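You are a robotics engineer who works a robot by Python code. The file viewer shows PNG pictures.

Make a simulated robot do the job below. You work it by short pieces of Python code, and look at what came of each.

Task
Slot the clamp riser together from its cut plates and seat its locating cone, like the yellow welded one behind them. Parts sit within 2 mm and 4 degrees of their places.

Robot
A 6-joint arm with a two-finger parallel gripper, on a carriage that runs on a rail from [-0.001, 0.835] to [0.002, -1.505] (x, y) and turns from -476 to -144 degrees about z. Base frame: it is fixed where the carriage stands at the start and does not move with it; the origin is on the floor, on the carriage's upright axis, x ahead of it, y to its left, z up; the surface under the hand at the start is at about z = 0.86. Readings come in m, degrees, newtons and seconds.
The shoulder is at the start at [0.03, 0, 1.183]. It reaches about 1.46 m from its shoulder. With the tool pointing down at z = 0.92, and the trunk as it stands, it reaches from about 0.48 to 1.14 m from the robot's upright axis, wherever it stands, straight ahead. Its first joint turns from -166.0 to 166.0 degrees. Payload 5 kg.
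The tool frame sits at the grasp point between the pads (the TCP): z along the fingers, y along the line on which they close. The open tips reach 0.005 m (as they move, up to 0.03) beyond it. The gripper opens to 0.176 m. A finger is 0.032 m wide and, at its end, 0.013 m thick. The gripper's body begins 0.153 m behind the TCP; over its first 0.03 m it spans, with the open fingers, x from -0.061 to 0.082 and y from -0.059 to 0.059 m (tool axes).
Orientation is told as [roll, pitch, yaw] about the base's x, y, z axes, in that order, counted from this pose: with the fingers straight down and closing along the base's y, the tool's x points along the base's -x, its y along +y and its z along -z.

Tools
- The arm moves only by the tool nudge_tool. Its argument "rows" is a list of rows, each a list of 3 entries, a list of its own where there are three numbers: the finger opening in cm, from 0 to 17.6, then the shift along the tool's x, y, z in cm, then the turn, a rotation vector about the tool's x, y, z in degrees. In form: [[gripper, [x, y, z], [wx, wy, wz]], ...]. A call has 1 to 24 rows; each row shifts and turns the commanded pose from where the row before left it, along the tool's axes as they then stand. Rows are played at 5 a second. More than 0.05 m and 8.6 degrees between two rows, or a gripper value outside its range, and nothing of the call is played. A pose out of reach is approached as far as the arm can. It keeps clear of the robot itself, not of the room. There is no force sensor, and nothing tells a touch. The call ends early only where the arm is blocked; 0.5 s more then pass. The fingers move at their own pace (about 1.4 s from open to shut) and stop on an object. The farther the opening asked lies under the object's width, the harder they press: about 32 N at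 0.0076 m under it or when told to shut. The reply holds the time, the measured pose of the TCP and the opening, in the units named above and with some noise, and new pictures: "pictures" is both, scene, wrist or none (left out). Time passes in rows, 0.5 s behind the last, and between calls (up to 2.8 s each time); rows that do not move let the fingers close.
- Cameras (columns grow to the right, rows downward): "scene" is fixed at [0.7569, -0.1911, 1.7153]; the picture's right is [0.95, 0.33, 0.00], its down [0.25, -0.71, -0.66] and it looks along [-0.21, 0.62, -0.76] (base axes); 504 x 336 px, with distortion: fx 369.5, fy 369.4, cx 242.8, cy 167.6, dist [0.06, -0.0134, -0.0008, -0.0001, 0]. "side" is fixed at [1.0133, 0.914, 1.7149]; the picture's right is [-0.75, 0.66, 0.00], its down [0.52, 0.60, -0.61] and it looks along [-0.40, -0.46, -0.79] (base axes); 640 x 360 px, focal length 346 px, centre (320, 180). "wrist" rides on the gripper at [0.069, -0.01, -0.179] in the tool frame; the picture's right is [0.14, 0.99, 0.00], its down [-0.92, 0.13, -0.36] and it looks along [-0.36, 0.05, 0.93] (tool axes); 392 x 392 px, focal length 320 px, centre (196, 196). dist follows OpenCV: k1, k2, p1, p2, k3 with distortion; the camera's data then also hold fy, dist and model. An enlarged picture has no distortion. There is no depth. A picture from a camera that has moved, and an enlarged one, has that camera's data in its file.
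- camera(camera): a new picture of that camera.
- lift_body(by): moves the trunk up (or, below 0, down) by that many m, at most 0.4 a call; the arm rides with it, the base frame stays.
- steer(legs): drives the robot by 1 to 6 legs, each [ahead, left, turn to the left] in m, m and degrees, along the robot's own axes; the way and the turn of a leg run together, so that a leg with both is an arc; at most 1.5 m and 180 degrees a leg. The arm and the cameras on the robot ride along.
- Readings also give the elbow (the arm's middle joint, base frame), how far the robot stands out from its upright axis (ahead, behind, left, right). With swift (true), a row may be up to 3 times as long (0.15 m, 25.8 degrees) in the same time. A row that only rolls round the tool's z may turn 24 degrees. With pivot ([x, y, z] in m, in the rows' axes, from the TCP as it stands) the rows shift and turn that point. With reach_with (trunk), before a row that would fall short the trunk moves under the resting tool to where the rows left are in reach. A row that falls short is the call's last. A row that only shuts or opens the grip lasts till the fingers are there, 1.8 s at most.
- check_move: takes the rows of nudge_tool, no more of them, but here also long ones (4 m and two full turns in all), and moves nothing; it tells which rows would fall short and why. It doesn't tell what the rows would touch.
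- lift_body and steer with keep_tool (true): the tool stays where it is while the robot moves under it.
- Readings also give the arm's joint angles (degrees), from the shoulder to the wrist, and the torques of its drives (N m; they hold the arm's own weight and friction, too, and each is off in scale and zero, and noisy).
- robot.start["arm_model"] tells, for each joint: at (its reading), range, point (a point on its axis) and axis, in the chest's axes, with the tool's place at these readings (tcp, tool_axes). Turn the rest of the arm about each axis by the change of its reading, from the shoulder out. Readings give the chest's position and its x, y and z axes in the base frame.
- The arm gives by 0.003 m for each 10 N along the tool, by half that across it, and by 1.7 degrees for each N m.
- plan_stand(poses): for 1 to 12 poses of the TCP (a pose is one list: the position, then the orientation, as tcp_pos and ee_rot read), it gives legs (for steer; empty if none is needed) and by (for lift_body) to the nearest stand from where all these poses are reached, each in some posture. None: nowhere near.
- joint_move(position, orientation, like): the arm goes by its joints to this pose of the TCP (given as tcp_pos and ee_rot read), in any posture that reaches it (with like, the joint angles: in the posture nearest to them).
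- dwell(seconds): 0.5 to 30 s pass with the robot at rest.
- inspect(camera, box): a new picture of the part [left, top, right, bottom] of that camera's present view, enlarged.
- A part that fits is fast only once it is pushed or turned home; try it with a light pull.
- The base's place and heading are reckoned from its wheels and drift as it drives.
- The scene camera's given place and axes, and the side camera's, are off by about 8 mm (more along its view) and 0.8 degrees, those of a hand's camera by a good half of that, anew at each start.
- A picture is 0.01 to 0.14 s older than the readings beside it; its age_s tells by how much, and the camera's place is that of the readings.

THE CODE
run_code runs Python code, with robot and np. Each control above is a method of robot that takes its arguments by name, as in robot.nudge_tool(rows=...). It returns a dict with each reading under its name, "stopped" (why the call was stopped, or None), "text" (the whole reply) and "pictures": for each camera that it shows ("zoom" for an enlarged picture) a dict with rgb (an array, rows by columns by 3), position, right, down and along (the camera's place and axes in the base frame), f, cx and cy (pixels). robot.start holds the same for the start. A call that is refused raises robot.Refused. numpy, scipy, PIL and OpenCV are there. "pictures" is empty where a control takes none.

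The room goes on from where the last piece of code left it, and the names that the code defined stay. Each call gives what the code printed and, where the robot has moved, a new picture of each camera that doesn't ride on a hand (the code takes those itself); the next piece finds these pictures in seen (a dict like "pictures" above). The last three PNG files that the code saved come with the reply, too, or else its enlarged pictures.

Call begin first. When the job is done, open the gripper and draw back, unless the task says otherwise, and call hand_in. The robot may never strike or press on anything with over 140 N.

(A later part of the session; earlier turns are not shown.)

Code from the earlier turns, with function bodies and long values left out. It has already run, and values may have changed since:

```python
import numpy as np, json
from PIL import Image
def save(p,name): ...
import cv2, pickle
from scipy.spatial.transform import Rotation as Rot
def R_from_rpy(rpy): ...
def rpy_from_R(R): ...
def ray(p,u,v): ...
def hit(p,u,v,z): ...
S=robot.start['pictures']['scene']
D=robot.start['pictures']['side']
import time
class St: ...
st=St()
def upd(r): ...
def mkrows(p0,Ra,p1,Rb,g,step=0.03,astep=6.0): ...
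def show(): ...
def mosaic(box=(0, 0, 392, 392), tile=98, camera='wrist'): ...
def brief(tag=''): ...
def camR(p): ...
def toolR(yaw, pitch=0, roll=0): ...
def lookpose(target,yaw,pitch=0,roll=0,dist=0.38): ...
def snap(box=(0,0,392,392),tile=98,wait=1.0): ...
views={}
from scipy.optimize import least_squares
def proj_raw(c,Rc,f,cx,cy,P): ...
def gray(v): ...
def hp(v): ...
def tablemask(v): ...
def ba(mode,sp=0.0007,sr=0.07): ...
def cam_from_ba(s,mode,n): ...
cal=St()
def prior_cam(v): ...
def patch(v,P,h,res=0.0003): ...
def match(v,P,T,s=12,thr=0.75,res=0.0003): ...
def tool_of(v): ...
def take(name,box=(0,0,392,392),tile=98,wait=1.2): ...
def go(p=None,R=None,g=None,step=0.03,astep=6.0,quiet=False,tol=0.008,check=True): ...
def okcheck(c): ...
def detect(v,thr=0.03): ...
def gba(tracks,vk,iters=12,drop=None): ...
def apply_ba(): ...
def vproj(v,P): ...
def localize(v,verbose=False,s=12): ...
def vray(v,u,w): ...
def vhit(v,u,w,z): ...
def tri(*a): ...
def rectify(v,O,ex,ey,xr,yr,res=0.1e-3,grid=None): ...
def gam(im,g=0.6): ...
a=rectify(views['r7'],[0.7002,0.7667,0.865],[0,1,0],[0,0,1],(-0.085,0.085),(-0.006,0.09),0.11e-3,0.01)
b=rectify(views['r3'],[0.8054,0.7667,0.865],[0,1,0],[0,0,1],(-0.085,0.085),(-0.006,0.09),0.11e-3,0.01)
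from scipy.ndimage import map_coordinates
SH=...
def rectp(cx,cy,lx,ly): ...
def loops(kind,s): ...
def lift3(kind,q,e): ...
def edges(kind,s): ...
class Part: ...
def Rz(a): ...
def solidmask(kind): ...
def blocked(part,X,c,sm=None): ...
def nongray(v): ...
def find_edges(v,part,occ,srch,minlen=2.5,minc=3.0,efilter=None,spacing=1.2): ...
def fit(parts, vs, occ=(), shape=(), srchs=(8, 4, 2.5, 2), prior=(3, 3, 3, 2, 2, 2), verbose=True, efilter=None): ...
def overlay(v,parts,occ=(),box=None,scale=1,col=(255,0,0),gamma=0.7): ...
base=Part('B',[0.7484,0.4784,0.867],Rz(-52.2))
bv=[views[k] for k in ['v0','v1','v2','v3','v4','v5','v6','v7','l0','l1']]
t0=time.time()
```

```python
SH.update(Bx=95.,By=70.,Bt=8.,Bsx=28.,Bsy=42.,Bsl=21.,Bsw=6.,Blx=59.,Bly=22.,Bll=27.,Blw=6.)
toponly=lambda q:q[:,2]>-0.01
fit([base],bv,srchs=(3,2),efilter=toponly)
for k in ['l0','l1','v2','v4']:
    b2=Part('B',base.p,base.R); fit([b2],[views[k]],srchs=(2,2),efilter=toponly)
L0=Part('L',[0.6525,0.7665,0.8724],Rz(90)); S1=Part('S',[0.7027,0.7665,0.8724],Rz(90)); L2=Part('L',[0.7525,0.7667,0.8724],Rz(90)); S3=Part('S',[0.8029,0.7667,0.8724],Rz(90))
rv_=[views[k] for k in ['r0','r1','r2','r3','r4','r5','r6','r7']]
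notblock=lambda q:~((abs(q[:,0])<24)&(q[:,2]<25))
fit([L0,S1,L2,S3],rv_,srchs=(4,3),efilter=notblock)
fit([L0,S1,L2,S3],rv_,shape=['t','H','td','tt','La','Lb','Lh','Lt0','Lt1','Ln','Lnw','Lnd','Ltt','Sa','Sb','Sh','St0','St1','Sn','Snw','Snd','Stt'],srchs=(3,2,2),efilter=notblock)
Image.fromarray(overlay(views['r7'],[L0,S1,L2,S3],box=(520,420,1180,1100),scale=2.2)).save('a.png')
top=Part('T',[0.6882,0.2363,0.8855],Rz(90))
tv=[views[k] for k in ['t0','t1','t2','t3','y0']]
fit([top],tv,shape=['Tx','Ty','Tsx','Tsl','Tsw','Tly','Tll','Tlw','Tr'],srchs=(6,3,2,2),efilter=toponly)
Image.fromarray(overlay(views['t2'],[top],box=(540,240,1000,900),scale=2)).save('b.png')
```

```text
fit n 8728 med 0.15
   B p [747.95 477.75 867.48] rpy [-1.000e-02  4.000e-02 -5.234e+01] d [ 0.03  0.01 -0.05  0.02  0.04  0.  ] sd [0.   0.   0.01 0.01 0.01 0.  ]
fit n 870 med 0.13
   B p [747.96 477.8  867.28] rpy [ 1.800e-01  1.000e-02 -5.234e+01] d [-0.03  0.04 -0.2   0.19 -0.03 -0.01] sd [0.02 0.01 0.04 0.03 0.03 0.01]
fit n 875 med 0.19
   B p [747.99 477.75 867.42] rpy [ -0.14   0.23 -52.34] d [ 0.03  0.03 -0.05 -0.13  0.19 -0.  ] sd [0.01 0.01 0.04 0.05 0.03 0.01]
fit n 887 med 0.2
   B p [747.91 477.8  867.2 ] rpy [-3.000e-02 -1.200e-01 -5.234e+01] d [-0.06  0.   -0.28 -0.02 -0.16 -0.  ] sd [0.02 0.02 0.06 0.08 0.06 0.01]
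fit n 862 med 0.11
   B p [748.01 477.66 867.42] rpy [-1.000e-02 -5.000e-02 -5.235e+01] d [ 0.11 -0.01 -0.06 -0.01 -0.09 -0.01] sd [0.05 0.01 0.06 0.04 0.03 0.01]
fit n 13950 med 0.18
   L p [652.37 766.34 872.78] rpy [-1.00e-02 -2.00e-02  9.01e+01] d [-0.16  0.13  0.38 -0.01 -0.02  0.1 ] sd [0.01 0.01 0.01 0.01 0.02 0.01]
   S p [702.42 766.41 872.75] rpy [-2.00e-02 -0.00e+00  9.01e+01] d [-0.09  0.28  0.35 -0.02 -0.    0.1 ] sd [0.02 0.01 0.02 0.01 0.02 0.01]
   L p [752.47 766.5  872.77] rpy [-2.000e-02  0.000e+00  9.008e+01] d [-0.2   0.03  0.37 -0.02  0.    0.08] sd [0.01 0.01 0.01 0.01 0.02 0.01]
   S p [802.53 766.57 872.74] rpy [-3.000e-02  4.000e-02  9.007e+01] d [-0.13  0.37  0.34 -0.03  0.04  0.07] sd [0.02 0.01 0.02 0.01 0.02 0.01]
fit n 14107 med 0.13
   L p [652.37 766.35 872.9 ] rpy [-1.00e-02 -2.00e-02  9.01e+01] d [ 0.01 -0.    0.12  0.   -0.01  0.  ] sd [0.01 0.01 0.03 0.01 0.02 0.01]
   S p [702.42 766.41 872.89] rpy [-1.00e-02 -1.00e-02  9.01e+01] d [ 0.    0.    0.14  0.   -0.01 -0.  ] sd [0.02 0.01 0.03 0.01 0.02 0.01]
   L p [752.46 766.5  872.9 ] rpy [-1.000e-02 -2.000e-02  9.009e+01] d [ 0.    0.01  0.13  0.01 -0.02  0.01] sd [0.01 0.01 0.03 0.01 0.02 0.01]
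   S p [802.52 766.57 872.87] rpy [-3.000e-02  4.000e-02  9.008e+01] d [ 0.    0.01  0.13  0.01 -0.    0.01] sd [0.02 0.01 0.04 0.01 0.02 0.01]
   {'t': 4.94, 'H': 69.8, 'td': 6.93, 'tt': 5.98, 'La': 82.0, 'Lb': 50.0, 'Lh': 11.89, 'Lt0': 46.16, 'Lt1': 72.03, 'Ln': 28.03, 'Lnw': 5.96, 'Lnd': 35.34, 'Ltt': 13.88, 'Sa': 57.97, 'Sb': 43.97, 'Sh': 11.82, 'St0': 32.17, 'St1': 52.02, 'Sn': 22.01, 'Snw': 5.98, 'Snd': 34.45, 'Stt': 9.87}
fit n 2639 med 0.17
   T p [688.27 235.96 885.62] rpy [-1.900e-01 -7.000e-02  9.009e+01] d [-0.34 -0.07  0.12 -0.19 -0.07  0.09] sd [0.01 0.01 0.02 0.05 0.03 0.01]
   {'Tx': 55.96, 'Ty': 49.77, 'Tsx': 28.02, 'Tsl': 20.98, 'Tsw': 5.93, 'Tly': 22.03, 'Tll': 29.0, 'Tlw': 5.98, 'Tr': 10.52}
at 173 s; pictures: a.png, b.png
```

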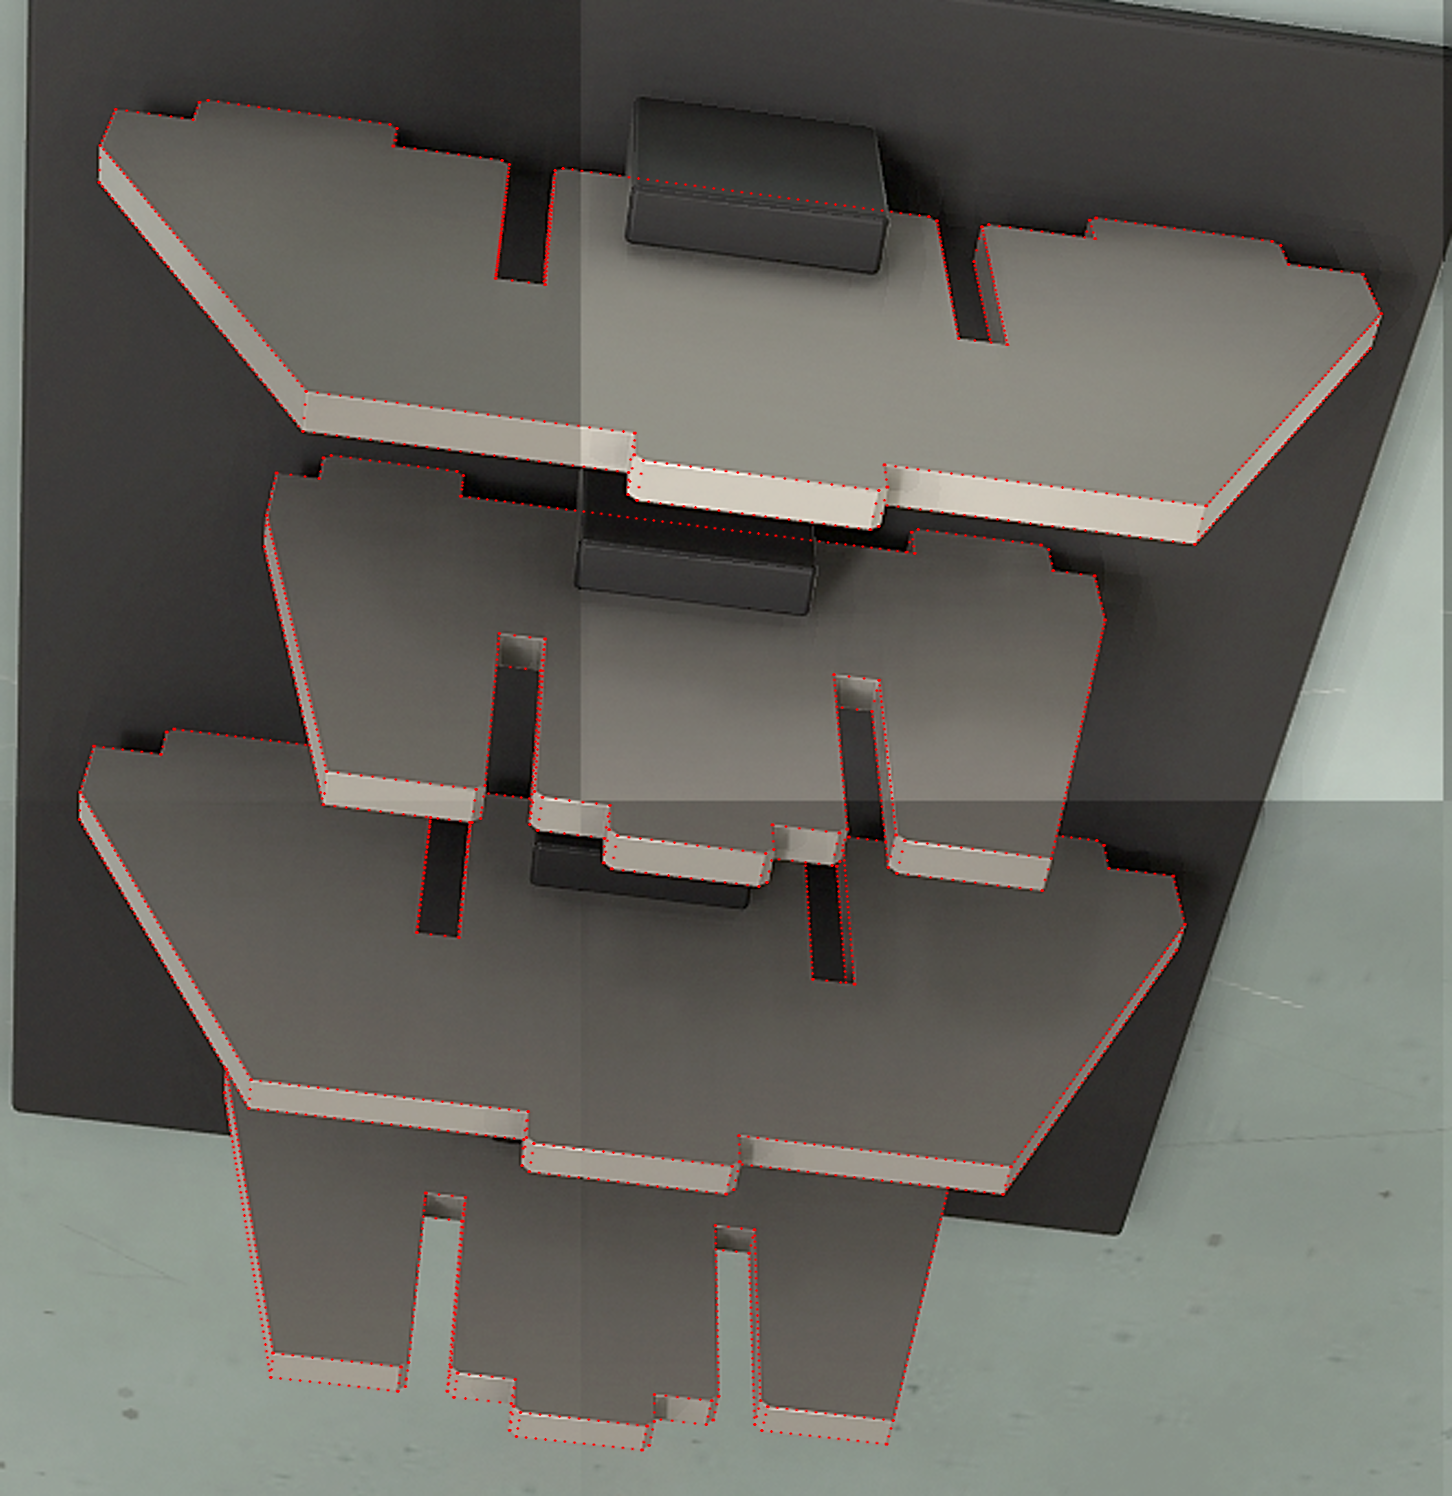

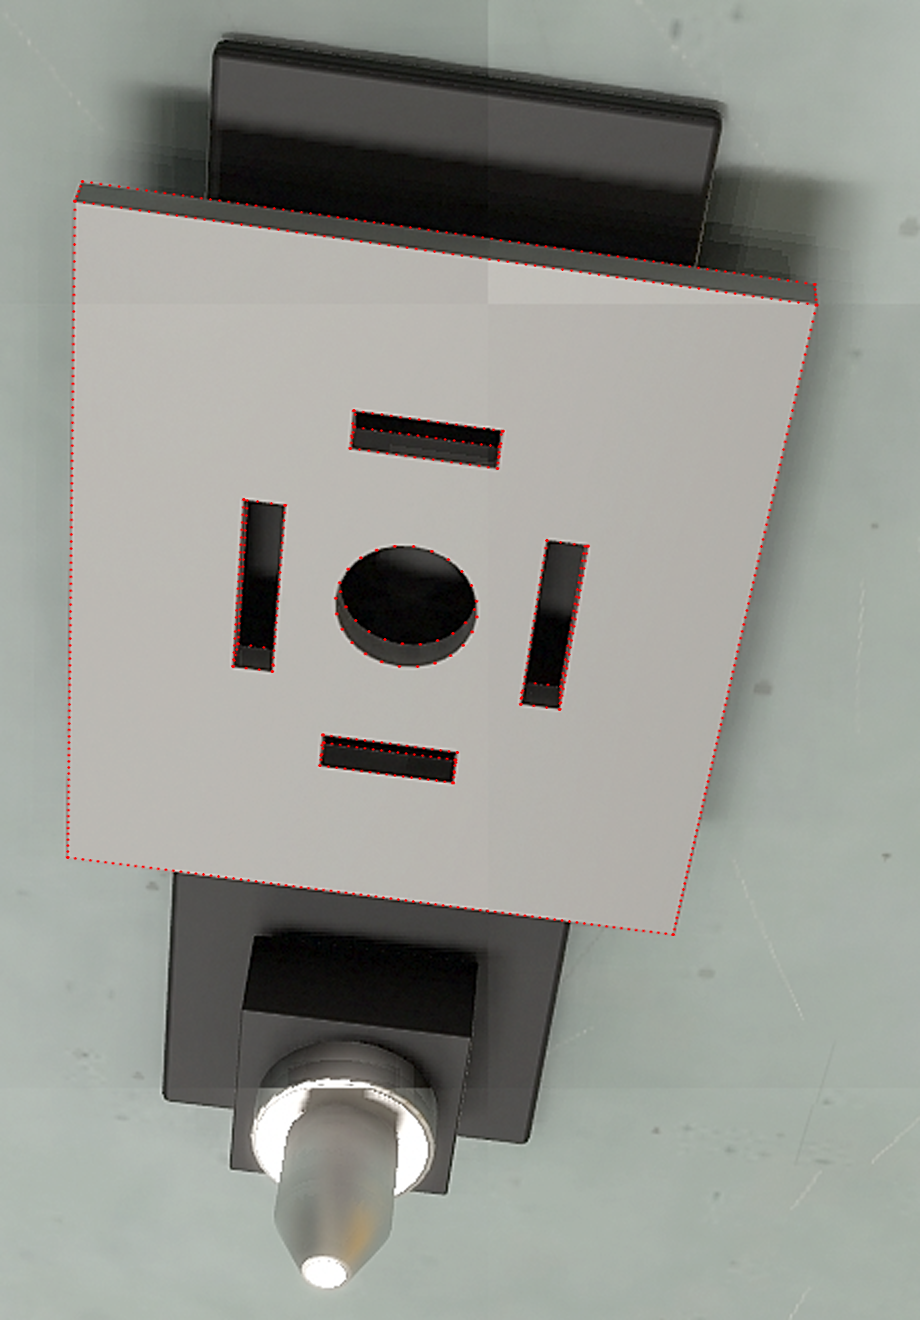

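```python
SH.update(t=5.,H=70.,td=7.,tt=6.,La=82.,Lb=50.,Lh=12.,Lt0=46.,Lt1=72.,Ln=28.,Lnw=6.,Lnd=35.5,Ltt=14.,Sa=58.,Sb=44.,Sh=12.,St0=32.,St1=52.,Sn=22.,Snw=6.,Snd=34.5,Stt=10.,Tx=56.,Ty=50.,Tt=6.,Tsx=28.,Tsl=21.,Tsw=6.,Tly=22.,Tll=29.,Tlw=6.,Tr=10.5)
fit([L0,S1,L2,S3],rv_,srchs=(2,2),efilter=notblock); fit([top],tv,srchs=(2,2),efilter=toponly)
FX={k:dict(c=np.array(p['position']),Rc=camR(p),f=p['f'],cx=p['cx'],cy=p['cy']) for k,p in [('scene',S),('side',D)]}
def zoomat(cam,X,mag=6):
    F=FX[cam]; W,H={'scene':(504,336),'side':(640,360)}[cam]
    u,w=proj_raw(F['c'],F['Rc'],F['f'],F['cx'],F['cy'],X)[0]
    if cam=='scene':
        x,y=(u-F['cx'])/F['f'],(w-F['cy'])/F['f']; r2=x*x+y*y; k=1+0.06*r2-0.0134*r2*r2; u,w=F['cx']+x*k*F['f'],F['cy']+y*k*F['f']
    hw,hh=W/mag/2,H/mag/2; u=np.clip(u,hw,W-hw); w=np.clip(w,hh,H-hh)
    z=dict(robot.inspect(camera=cam,box=[int(round(u-hw)),int(round(w-hh)),int(round(u+hw)),int(round(w+hh))])['pictures']['zoom'])
    z['c']=F['c']; z['Rc']=F['Rc']; z['seam']=False; z['cam']=cam; z['f']=z['f']/cal.fs
    return z
go([0.60,0.40,1.20],toolR(0)); upd(robot.dwell(seconds=1))
ZZ={cam:[(zoomat(cam,base.p,4),[base],toponly),(zoomat(cam,top.p,5),[top],toponly),(zoomat(cam,[0.727,0.766,0.9],4),[L0,S1,L2,S3],notblock)] for cam in FX}
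ims=[overlay(z,ps) for cam in FX for z,ps,ef in ZZ[cam]]
def tile(ims,nc):
    h=max(i.shape[0] for i in ims); w=max(i.shape[1] for i in ims); nr=-(-len(ims)//nc); o=np.zeros((h*nr,w*nc,3),np.uint8)
    for n,i in enumerate(ims): o[n//nc*h:n//nc*h+i.shape[0],n%nc*w:n%nc*w+i.shape[1]]=i
    return o
Image.fromarray(tile(ims,3)).save('a.png')
```

```text
fit n 14086 med 0.17
   L p [652.39 766.34 872.74] rpy [-3.000e-02 -2.000e-02  9.009e+01] d [-0.01 -0.02 -0.16 -0.02  0.01 -0.  ] sd [0.01 0.01 0.01 0.01 0.02 0.01]
   S p [702.43 766.4  872.69] rpy [-3.00e-02 -0.00e+00  9.01e+01] d [-0.   -0.01 -0.2  -0.02  0.01  0.  ] sd [0.02 0.01 0.02 0.01 0.02 0.01]
   L p [752.49 766.49 872.73] rpy [-4.000e-02  2.000e-02  9.008e+01] d [-0.01 -0.03 -0.17 -0.03  0.03 -0.01] sd [0.01 0.01 0.01 0.01 0.02 0.01]
   S p [802.55 766.57 872.69] rpy [-6.000e-02  4.000e-02  9.007e+01] d [-0.   -0.03 -0.17 -0.03  0.01 -0.01] sd [0.02 0.01 0.02 0.01 0.02 0.01]
fit n 2663 med 0.2
   T p [688.28 235.96 885.6 ] rpy [ 5.000e-02 -4.000e-02  9.011e+01] d [-0.   -0.01 -0.01  0.24  0.02  0.02] sd [0.01 0.01 0.02 0.05 0.03 0.02]
t 174.8 tcp [0.5983, 0.4004, 1.2011] rot [0.2, 0.2, 0.2] w 0.1758 err mm [-1.7  0.4  1.1] aerr [0.2 0.2 0.2] q [-0.2, 12.6, 0.0, 118.3, 0.2, 49.2, -0.6] tq [-0.4, -42.53, 5.06, -13.29, 0.38, 0.15, 0.69]
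at 176 s; pictures: scene, side, a.png
```

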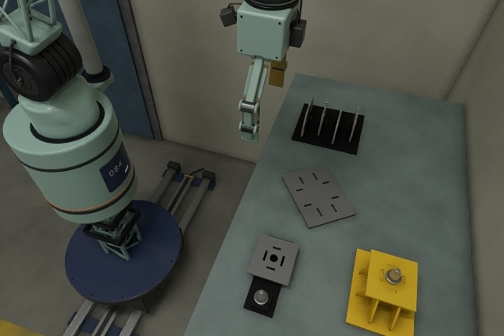

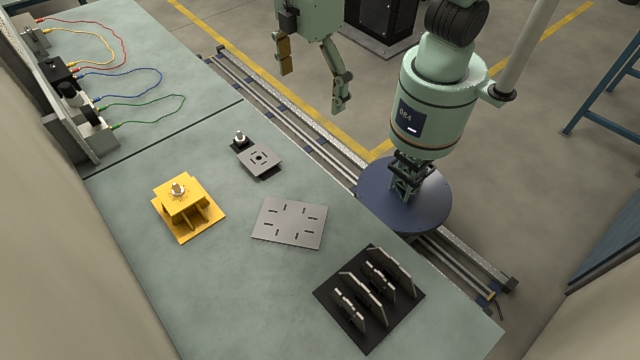

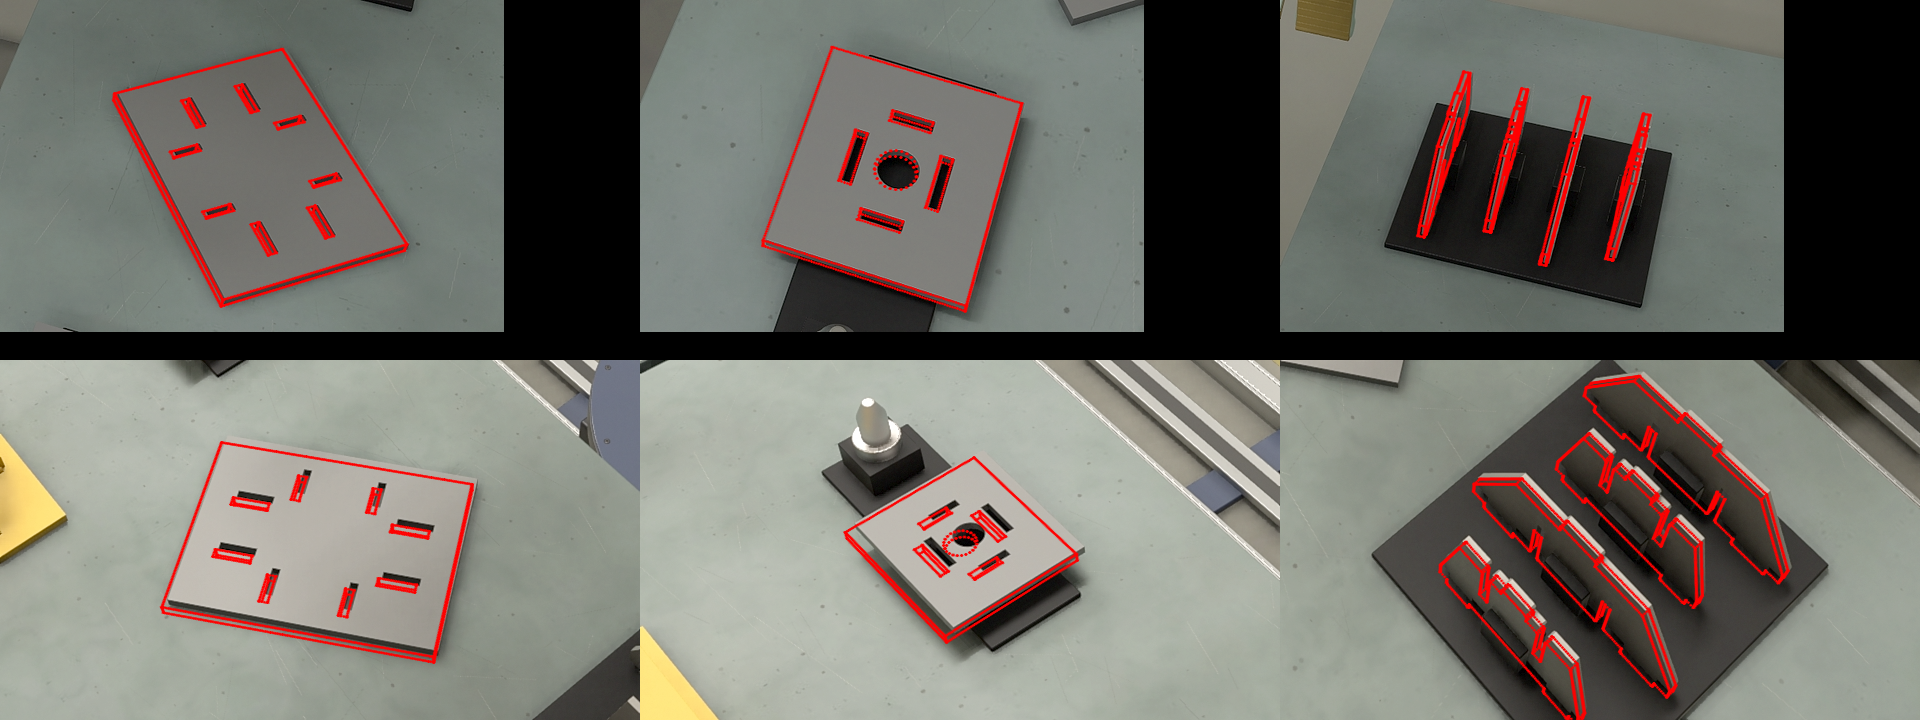

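```python
def fitcam(cam,sets,init=None,srchs=(4,3,2,2)):
    F=FX[cam]; c0,Rc0=F['c'].copy(),F['Rc'].copy(); x=np.zeros(6); pw=1/np.array([12,12,12,1,1,1.])
    def setx(x):
        F['c']=c0+x[:3]*1e-3; F['Rc']=Rot.from_rotvec(np.radians(x[3:])).as_matrix()@Rc0
        for z,_,_ in sets: z['c']=F['c']; z['Rc']=F['Rc']
    if init is not None:
        X=[np.mean([p.p for p in ps],0) for z,ps,_ in sets]; U=[vproj(z,x_)[0]+o for (z,_,_),x_,o in zip(sets,X,init)]
        def f(x): setx(x); return np.concatenate([vproj(z,x_)[0]-u for (z,_,_),x_,u in zip(sets,X,U)]+[x*pw])
        x=least_squares(f,x).x; setx(x)
    for sr in srchs:
        M=[(z,p,find_edges(z,p,ps,sr,efilter=ef,spacing=2)) for z,ps,ef in sets for p in ps]
        def f(x):
            setx(x); r=[]
            for z,p,(ei,fr,uv,nrm,w) in M:
                if len(ei): A,B=edges(p.kind,SH); r.append(((vproj(z,p.w(A[ei]+(B-A)[ei]*fr[:,None]))-uv)*nrm).sum(1)*w/0.5)
            return np.concatenate(r+[x*pw])
        so=least_squares(f,x,loss='cauchy',f_scale=sr/2); x=so.x; setx(x)
    print(cam,x.round(2),'med',np.median(abs(so.fun))*0.5,len(so.fun))
fitcam('scene',ZZ['scene']); fitcam('side',ZZ['side'],init=[(5,-6),(7,-9),(1,-5)])
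ims=[overlay(z,ps) for cam in FX for z,ps,ef in ZZ[cam]]
Image.fromarray(tile(ims,3)).save('a.png')
def grip(g,n=2):
    st.g=g; upd(robot.nudge_tool(rows=[[float(g),[0,0,0],[0,0,0]]]*n)); upd(robot.dwell(seconds=0.6)); print('grip',g,'->',st.w)
go([0.72,0.45,1.08],toolR(90)); grip(0.5)
def look(tile=98,wait=1.0,box=(0,0,392,392),verbose=True):
    v=snap(box,tile,wait); v['cp']=st.cp.copy(); v['cR']=st.cR.copy(); v['w']=st.w; localize(v); v['P'],v['R']=tool_of(v); st.v=v
    if verbose: print('tool',(v['P']*1e3).round(2),rpy_from_R(v['R']).round(2),'err',((v['P']-st.cp)*1e3).round(2),np.degrees(Rot.from_matrix(v['R']@st.cR.T).as_rotvec()).round(2),'n',v['nm'],'w',st.w)
    return v
v=look(); views['g0']=v
def drawtool(z,P,R,scale=2):
    im=np.ascontiguousarray(cv2.resize(gam(np.asarray(z['rgb']),0.8),None,fx=scale,fy=scale,interpolation=cv2.INTER_CUBIC))
    for zz in (0,0.01,0.02,0.03):
        for xx in(-0.016,0,0.016):
            u=(vproj(z,P+R@[xx,0,zz])[0]+0.5)*scale-0.5; cv2.circle(im,(int(u[0]),int(u[1])),2,(255,0,0) if zz else (0,0,255),-1)
    return im
za=zoomat('scene',v['P'],4); zb=zoomat('side',v['P'],4); views['g0a']=za; views['g0b']=zb
Image.fromarray(tile([drawtool(za,v['P'],v['R']),drawtool(zb,v['P'],v['R'])],1)).save('b.png')
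Image.fromarray(drawtool(v,v['P'],v['R'],1)).save('c.png')
```

```text
scene [ 0.69  4.87  4.55 -0.42  0.03  0.17] med 0.07692627814604232 1525
side [-0.51  1.53 -0.32  0.08 -0.19  0.42] med 0.14718912962829628 2015
t 179.2 tcp [0.7193, 0.4511, 1.0807] rot [0.5, 0.0, 90.2] w 0.176 err mm [-0.7  1.1  0.7] aerr [-0.   0.5  0.2] q [-4.6, 28.4, 0.0, 110.0, 0.1, 42.1, -86.0] tq [0.0, -54.38, 6.3, -12.55, 0.37, 0.48, 0.6]
grip 0.5 -> 0.0041
tool [ 719.12  450.41 1081.2 ] [ 3.200e-01 -3.000e-02  9.021e+01] err [-0.88  0.41  1.2 ] [0.03 0.32 0.21] n 184 w 0.0041
at 183 s; pictures: scene, side, a.png, b.png, c.png
```

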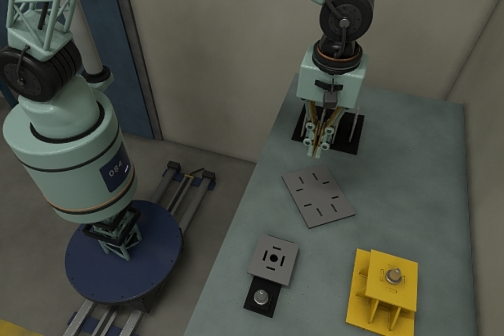

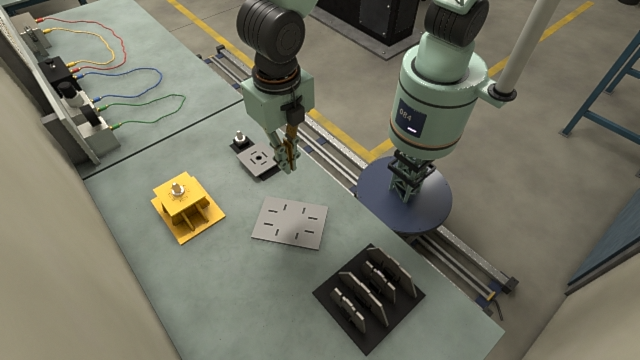

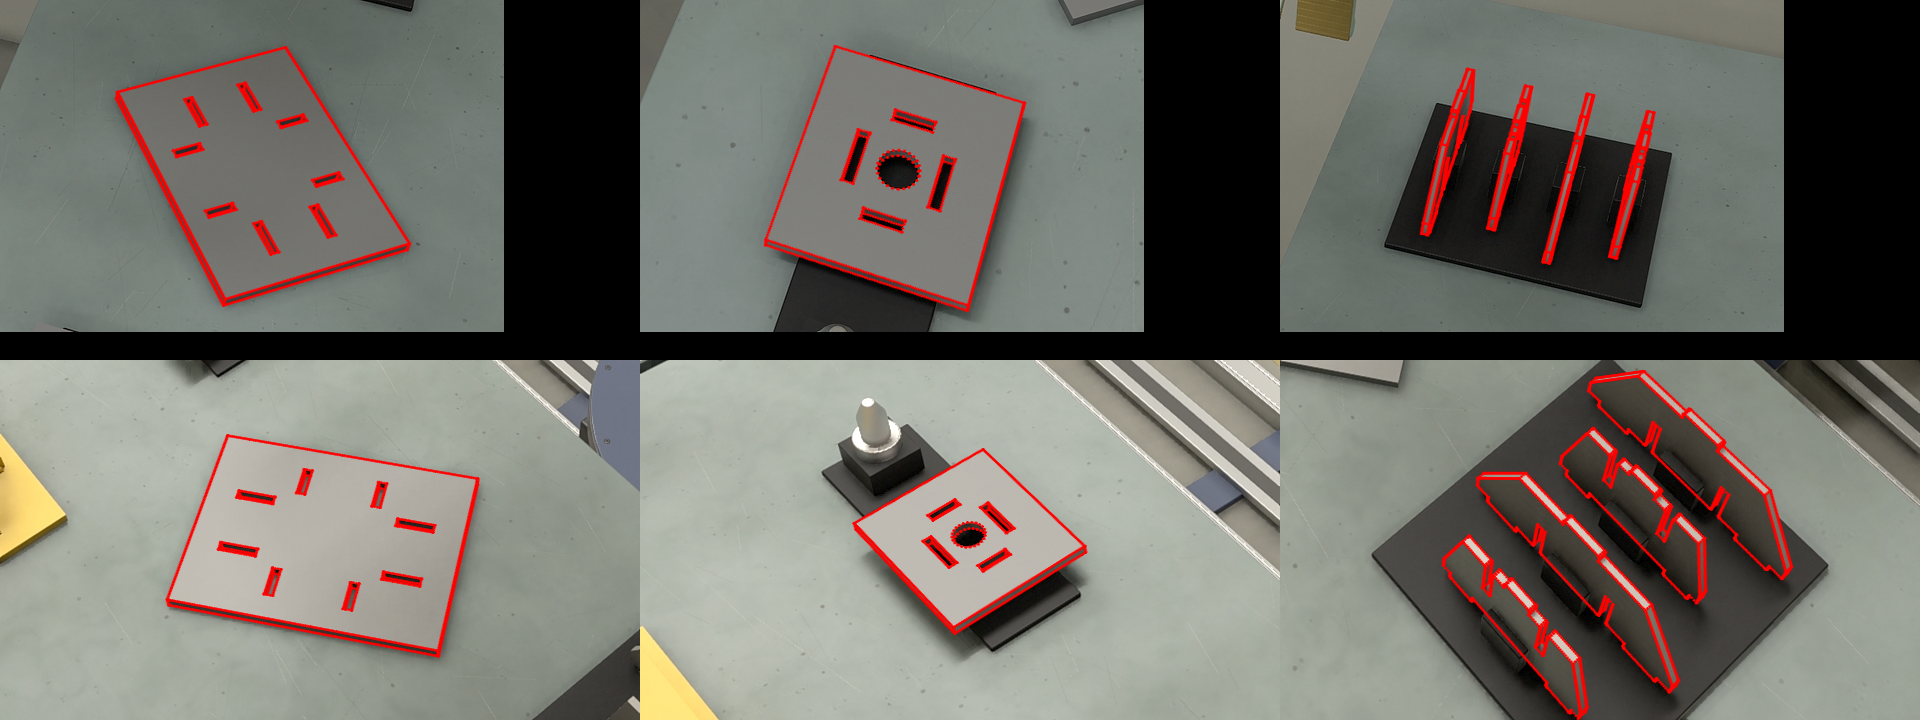

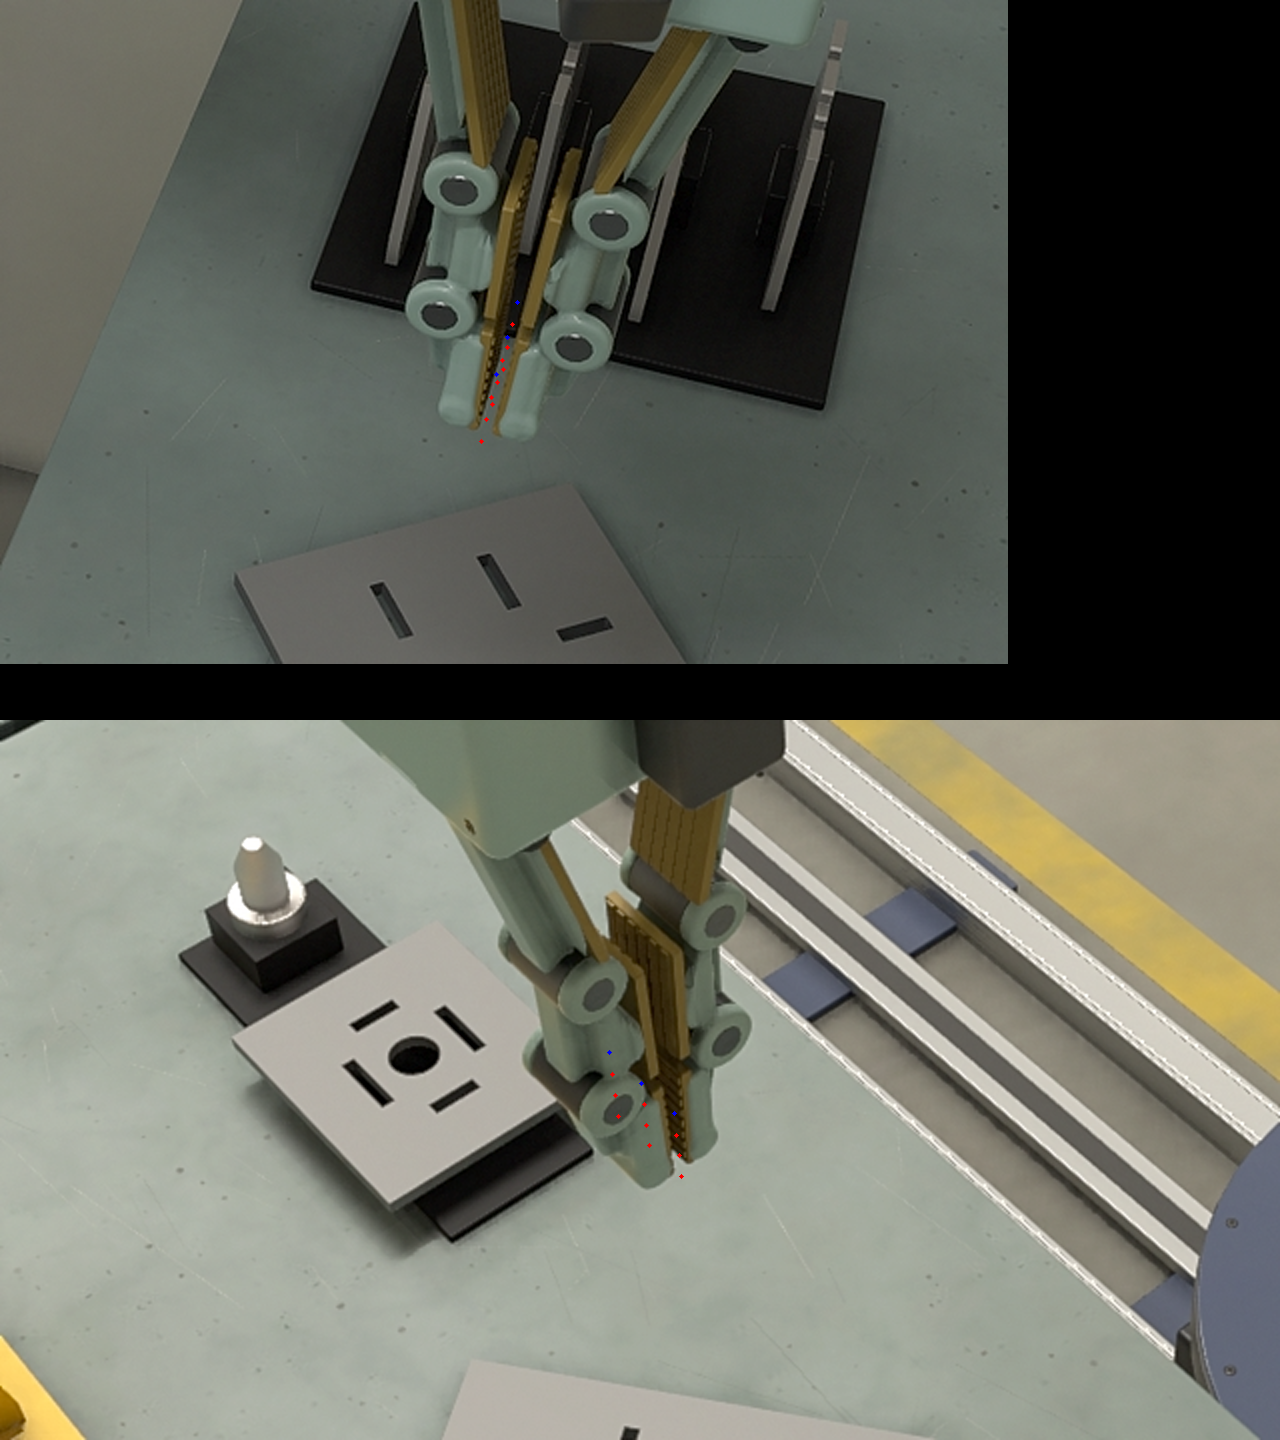

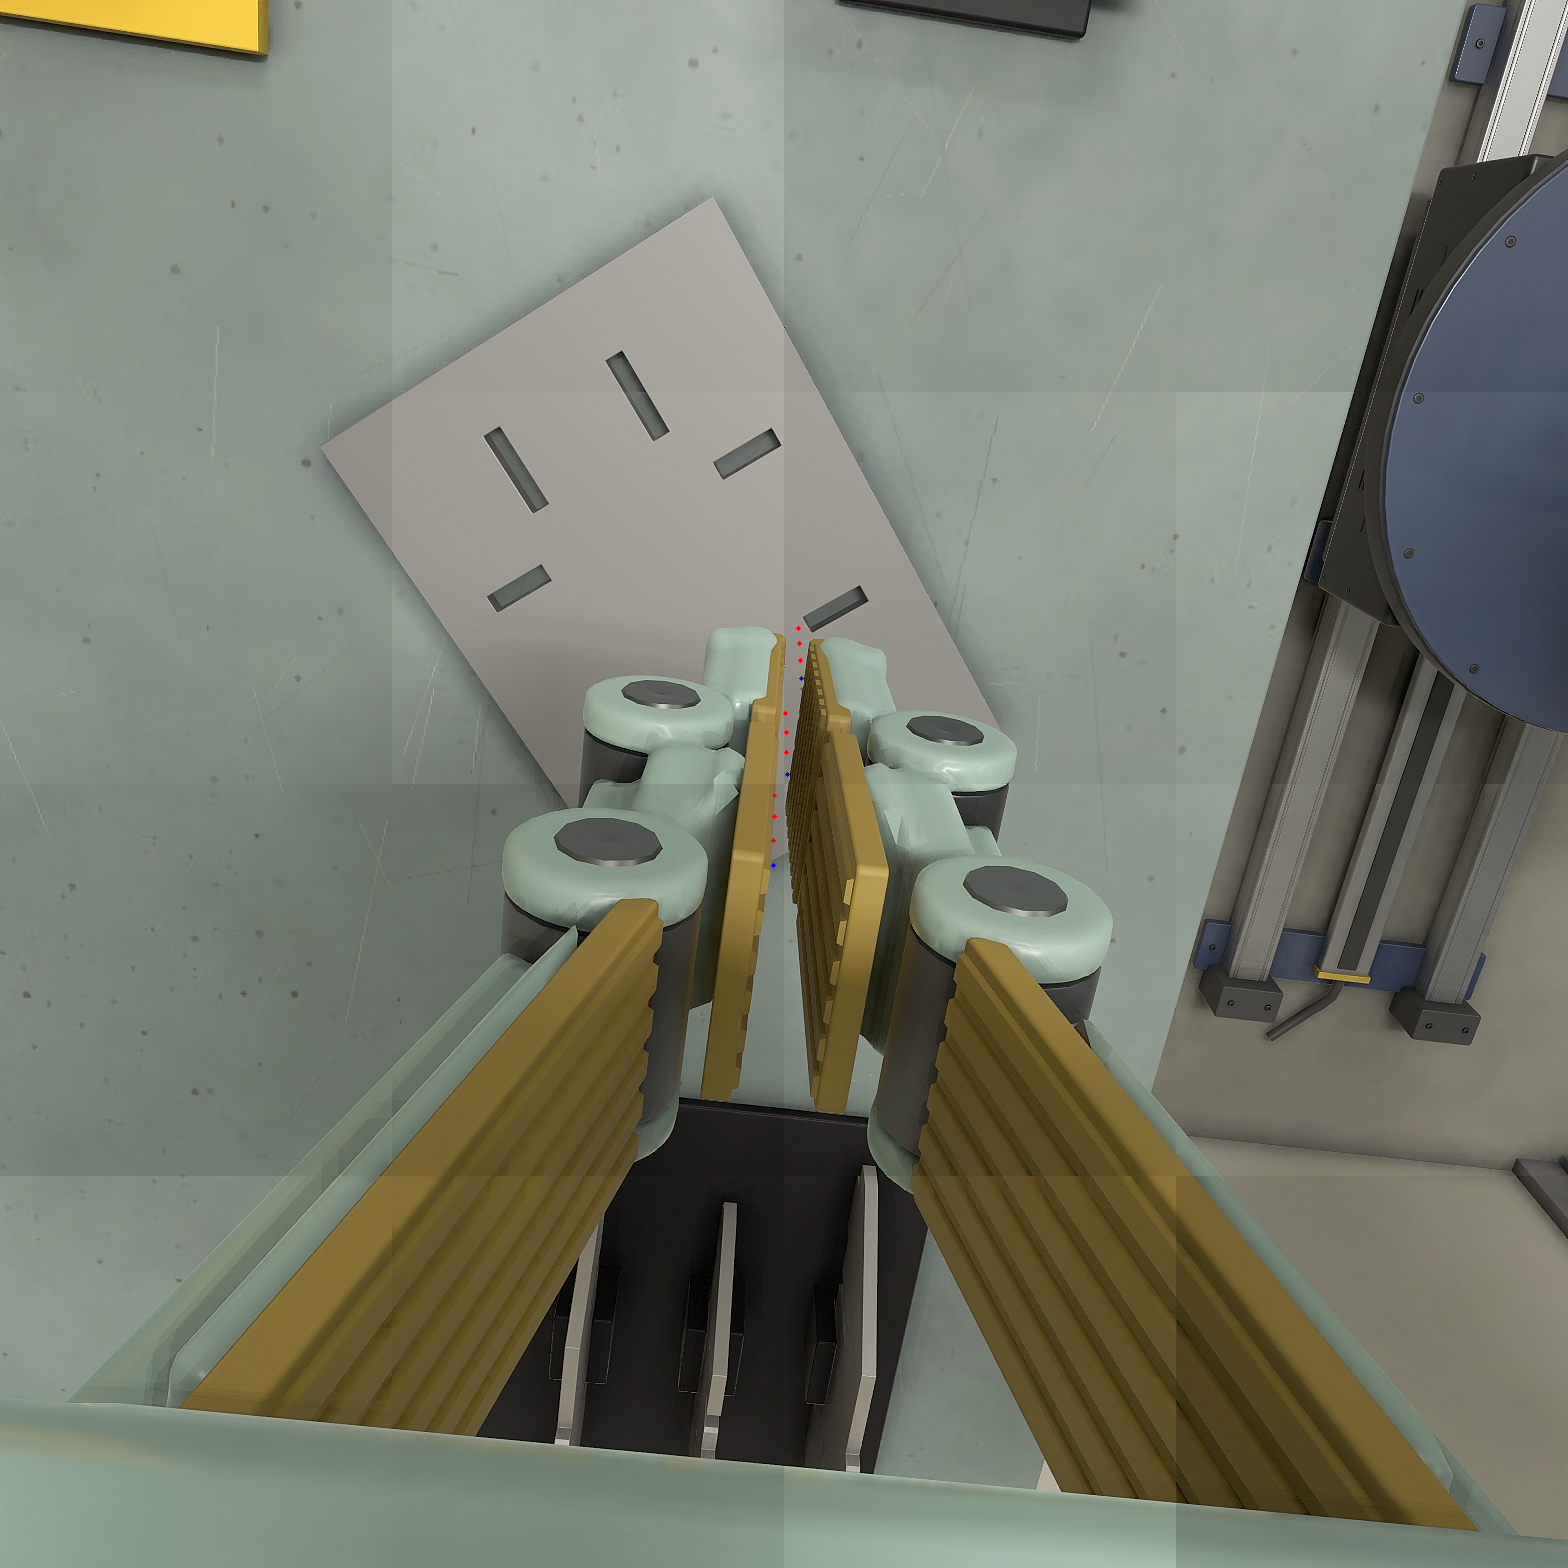

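```python
go([0.735,0.495,0.99],toolR(37.66))
def rotw(rv): return Rot.from_rotvec(np.radians(rv)).as_matrix()
Rb=st.cR.copy(); look()
def rep(tag):
    v=look(verbose=False,wait=0.8); print(tag,'t',st.r['clock'],'dp',((v['P']-st.cp)*1e3).round(2),'rot rel',np.degrees(Rot.from_matrix(v['R']@Rb.T).as_rotvec()).round(2),v['nm'])
for a in [0.15,0.3,0.45,0.6,0.75,0.9,1.05,0.9,0.75,0.6,0.45,0.3,0.15,0]:
    go(R=rotw([0,0,a])@Rb,quiet=True); rep('yaw %.2f'%a)
for a in [0.2,0.4,0.6,0.8,1.0,0.8,0.6,0.4,0.2,0]:
    go(R=rotw([a,0,0])@Rb,quiet=True); rep('rx %.2f'%a)
Image.fromarray(cv2.resize(st.v['rgb'],(392,392),interpolation=cv2.INTER_AREA)).save('a.png')
```

```text
t 184.9 tcp [0.7335, 0.4951, 0.9905] rot [0.2, 0.5, 37.6] w 0.0041 err mm [-1.5  0.1  0.5] aerr [-0.15  0.52 -0.06] q [-8.1, 35.4, 0.0, 110.5, -0.2, 34.6, -29.7] tq [1.06, -64.71, 5.38, -10.27, 0.23, 0.52, 0.89]
tool [733.88 494.78 991.39] [ 0.26  0.31 37.78] err [-1.12 -0.22  1.39] [0.01 0.4  0.12] n 112 w 0.0041
yaw 0.15 t 187.0 dp [-1.12 -0.23  1.36] rot rel [0.01 0.4  0.13] 120
yaw 0.30 t 188.1 dp [-1.1  -0.22  1.39] rot rel [0.01 0.4  0.13] 115
yaw 0.45 t 189.4 dp [-1.1  -0.22  1.4 ] rot rel [0.01 0.4  0.63] 119
yaw 0.60 t 190.4 dp [-1.12 -0.2   1.37] rot rel [0.01 0.4  0.63] 118
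yaw 0.75 t 191.5 dp [-1.13 -0.21  1.39] rot rel [0.01 0.4  0.63] 117
yaw 0.90 t 192.6 dp [-1.12 -0.22  1.38] rot rel [0.01 0.4  0.63] 114
yaw 1.05 t 193.8 dp [-1.13 -0.2   1.38] rot rel [-0.    0.4   1.14] 116
yaw 0.90 t 194.8 dp [-1.13 -0.2   1.39] rot rel [-0.    0.4   1.13] 116
yaw 0.75 t 196.1 dp [-1.14 -0.19  1.37] rot rel [0.   0.4  0.63] 113
yaw 0.60 t 197.1 dp [-1.12 -0.21  1.4 ] rot rel [0.01 0.4  0.63] 115
yaw 0.45 t 198.2 dp [-1.12 -0.21  1.37] rot rel [0.01 0.4  0.63] 120
yaw 0.30 t 199.3 dp [-1.11 -0.19  1.39] rot rel [0.   0.4  0.63] 114
yaw 0.15 t 200.5 dp [-1.14 -0.19  1.41] rot rel [0.   0.4  0.14] 118
yaw 0.00 t 201.5 dp [-1.12 -0.21  1.4 ] rot rel [0.01 0.4  0.14] 116
rx 0.20 t 202.6 dp [-1.12 -0.21  1.4 ] rot rel [0.01 0.4  0.14] 117
rx 0.40 t 204.0 dp [-1.17 -0.25  1.4 ] rot rel [0.64 0.09 0.14] 122
rx 0.60 t 205.0 dp [-1.15 -0.24  1.41] rot rel [0.64 0.09 0.14] 119
rx 0.80 t 206.1 dp [-1.14 -0.25  1.41] rot rel [0.64 0.09 0.14] 123
rx 1.00 t 207.4 dp [-1.13 -0.28  1.4 ] rot rel [1.11 0.24 0.14] 120
rx 0.80 t 208.4 dp [-1.12 -0.26  1.4 ] rot rel [1.12 0.25 0.14] 124
rx 0.60 t 209.7 dp [-1.14 -0.18  1.43] rot rel [0.65 0.07 0.14] 120
rx 0.40 t 210.7 dp [-1.12 -0.19  1.42] rot rel [0.65 0.08 0.14] 123
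rx 0.20 t 211.8 dp [-0.96  0.09  1.25] rot rel [0.35 0.25 0.12] 118
rx 0.00 t 212.9 dp [-1.04  0.04  1.4 ] rot rel [0.35 0.24 0.12] 118
at 213 s; pictures: scene, side, a.png
```

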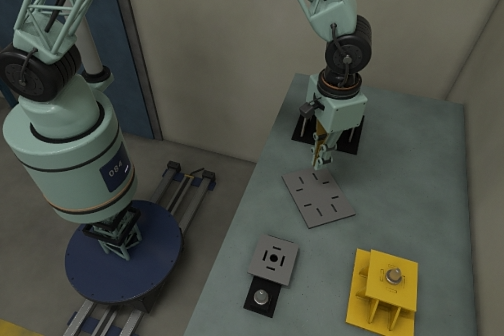

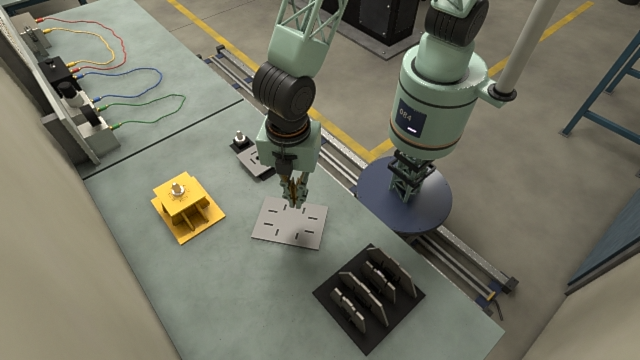

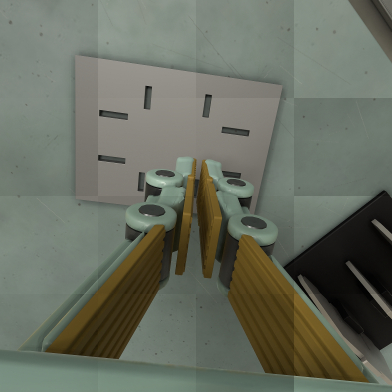

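```python
st.cR=rotw([-0.1,0.25,0.03])@st.cR; st.cp=st.cp+np.array([-0.0007,0.0001,0.0013])
go([0.735,0.50,1.05],toolR(60)); grip(2.2)
HG=0.065
def grasp_pose(P): return P.w([0,0,HG])
gp=grasp_pose(S1)
go(gp+[0,0,0.10],toolR(90.1)); go(gp+[0,0,0.045],step=0.015)
v=look(); print('target',(gp*1e3).round(2))
Image.fromarray(overlay(v,[S1],occ=[L0,L2,S3],box=(400,200,1200,1100),scale=1.3)).save('a.png')
za=zoomat('scene',v['P'],5); zb=zoomat('side',v['P'],4)
Image.fromarray(tile([gam(za['rgb'],.8),gam(zb['rgb'],.8)],2)).save('b.png')
```

```text
t 214.6 tcp [0.7345, 0.5002, 1.0515] rot [0.0, -0.1, 59.8] w 0.0041 err mm [-0.5  0.2  1.5] aerr [ 0.09 -0.05 -0.2 ] q [-8.4, 31.3, 0.0, 108.8, 0.2, 39.7, -51.9] tq [1.0, -57.02, 5.1, -10.08, 0.16, 0.57, 0.8]
grip 2.2 -> 0.022
t 218.4 tcp [0.7029, 0.7659, 1.0386] rot [0.1, 0.5, 90.3] w 0.022 err mm [ 0.5 -0.5  0.9] aerr [-0.5  0.1  0.2] q [-29.1, 35.6, 0.0, 101.6, -0.6, 43.0, -61.0] tq [0.04, -65.67, 3.47, -11.28, -0.19, 0.46, 0.92]
t 219.6 tcp [0.7007, 0.7676, 0.9838] rot [0.1, 0.0, 90.1] w 0.022 err mm [-1.7  1.2  1.1] aerr [-0.   0.1  0. ] q [-28.9, 39.0, 0.0, 103.3, 0.2, 37.8, -61.7] tq [-0.29, -68.81, 4.02, -11.5, 0.26, 0.47, 0.61]
tool [702.23 766.14 983.52] [ 0.12 -0.1  90.2 ] err [-0.16 -0.26  0.83] [0.1  0.12 0.1 ] n 47 w 0.022
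target [702.4  766.4  937.69]
at 221 s; pictures: scene, side, a.png, b.png
```

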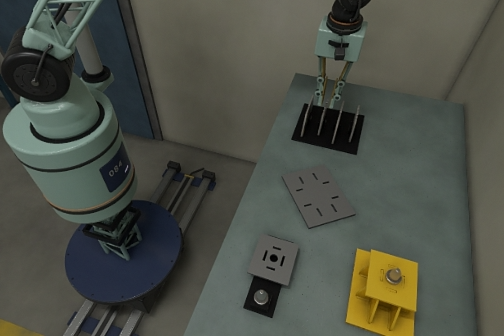

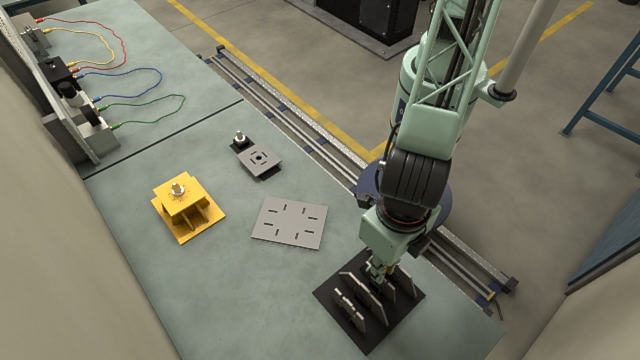

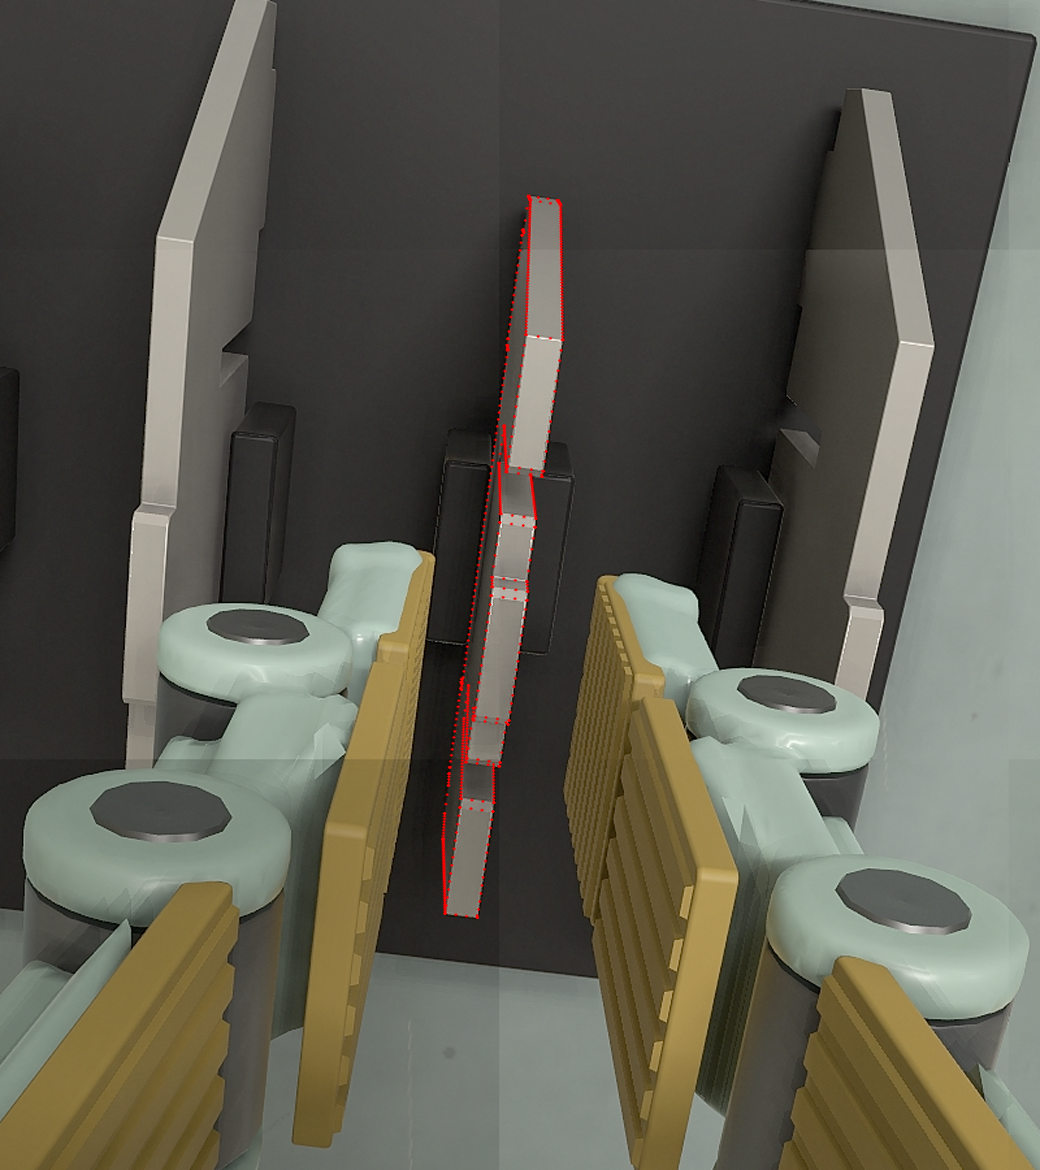

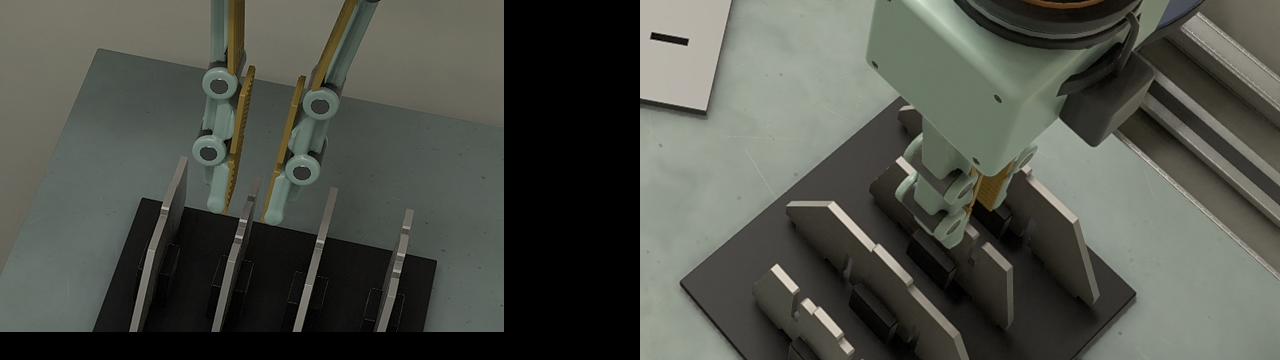

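```python
v0=views['g0']
def totool(X,v): return ((X-v['P'])@v['R']*1e3).round(1)
print('knuckle+',totool(tri(('g0a',218.7,157.2),('g0',945,730)),v0),'knuckle-',totool(tri(('g0a',286.7,174.2),('g0',660,693)),v0))
print('tip+',totool(tri(('g0a',237.5,214),('g0',815,641)),v0),'tip-',totool(tri(('g0a',248.5,217),('g0',781,636)),v0))
print('mid top+',totool(tri(('g0a',253,103.5),('g0',860,868)),v0),totool(tri(('g0a',277.5,107),('g0',762,855)),v0))
```

```text
knuckle+ [ 17.1  20.  -19.6] knuckle- [ 17.1 -20.3 -19.1]
tip+ [15.2  2.8 26. ] tip- [15.2 -3.6 26.1]
mid top+ [ 15.7   6.2 -65.9] [ 17.8  -6.  -69.7]
at 221 s; pictures: none, as the robot has not moved
```

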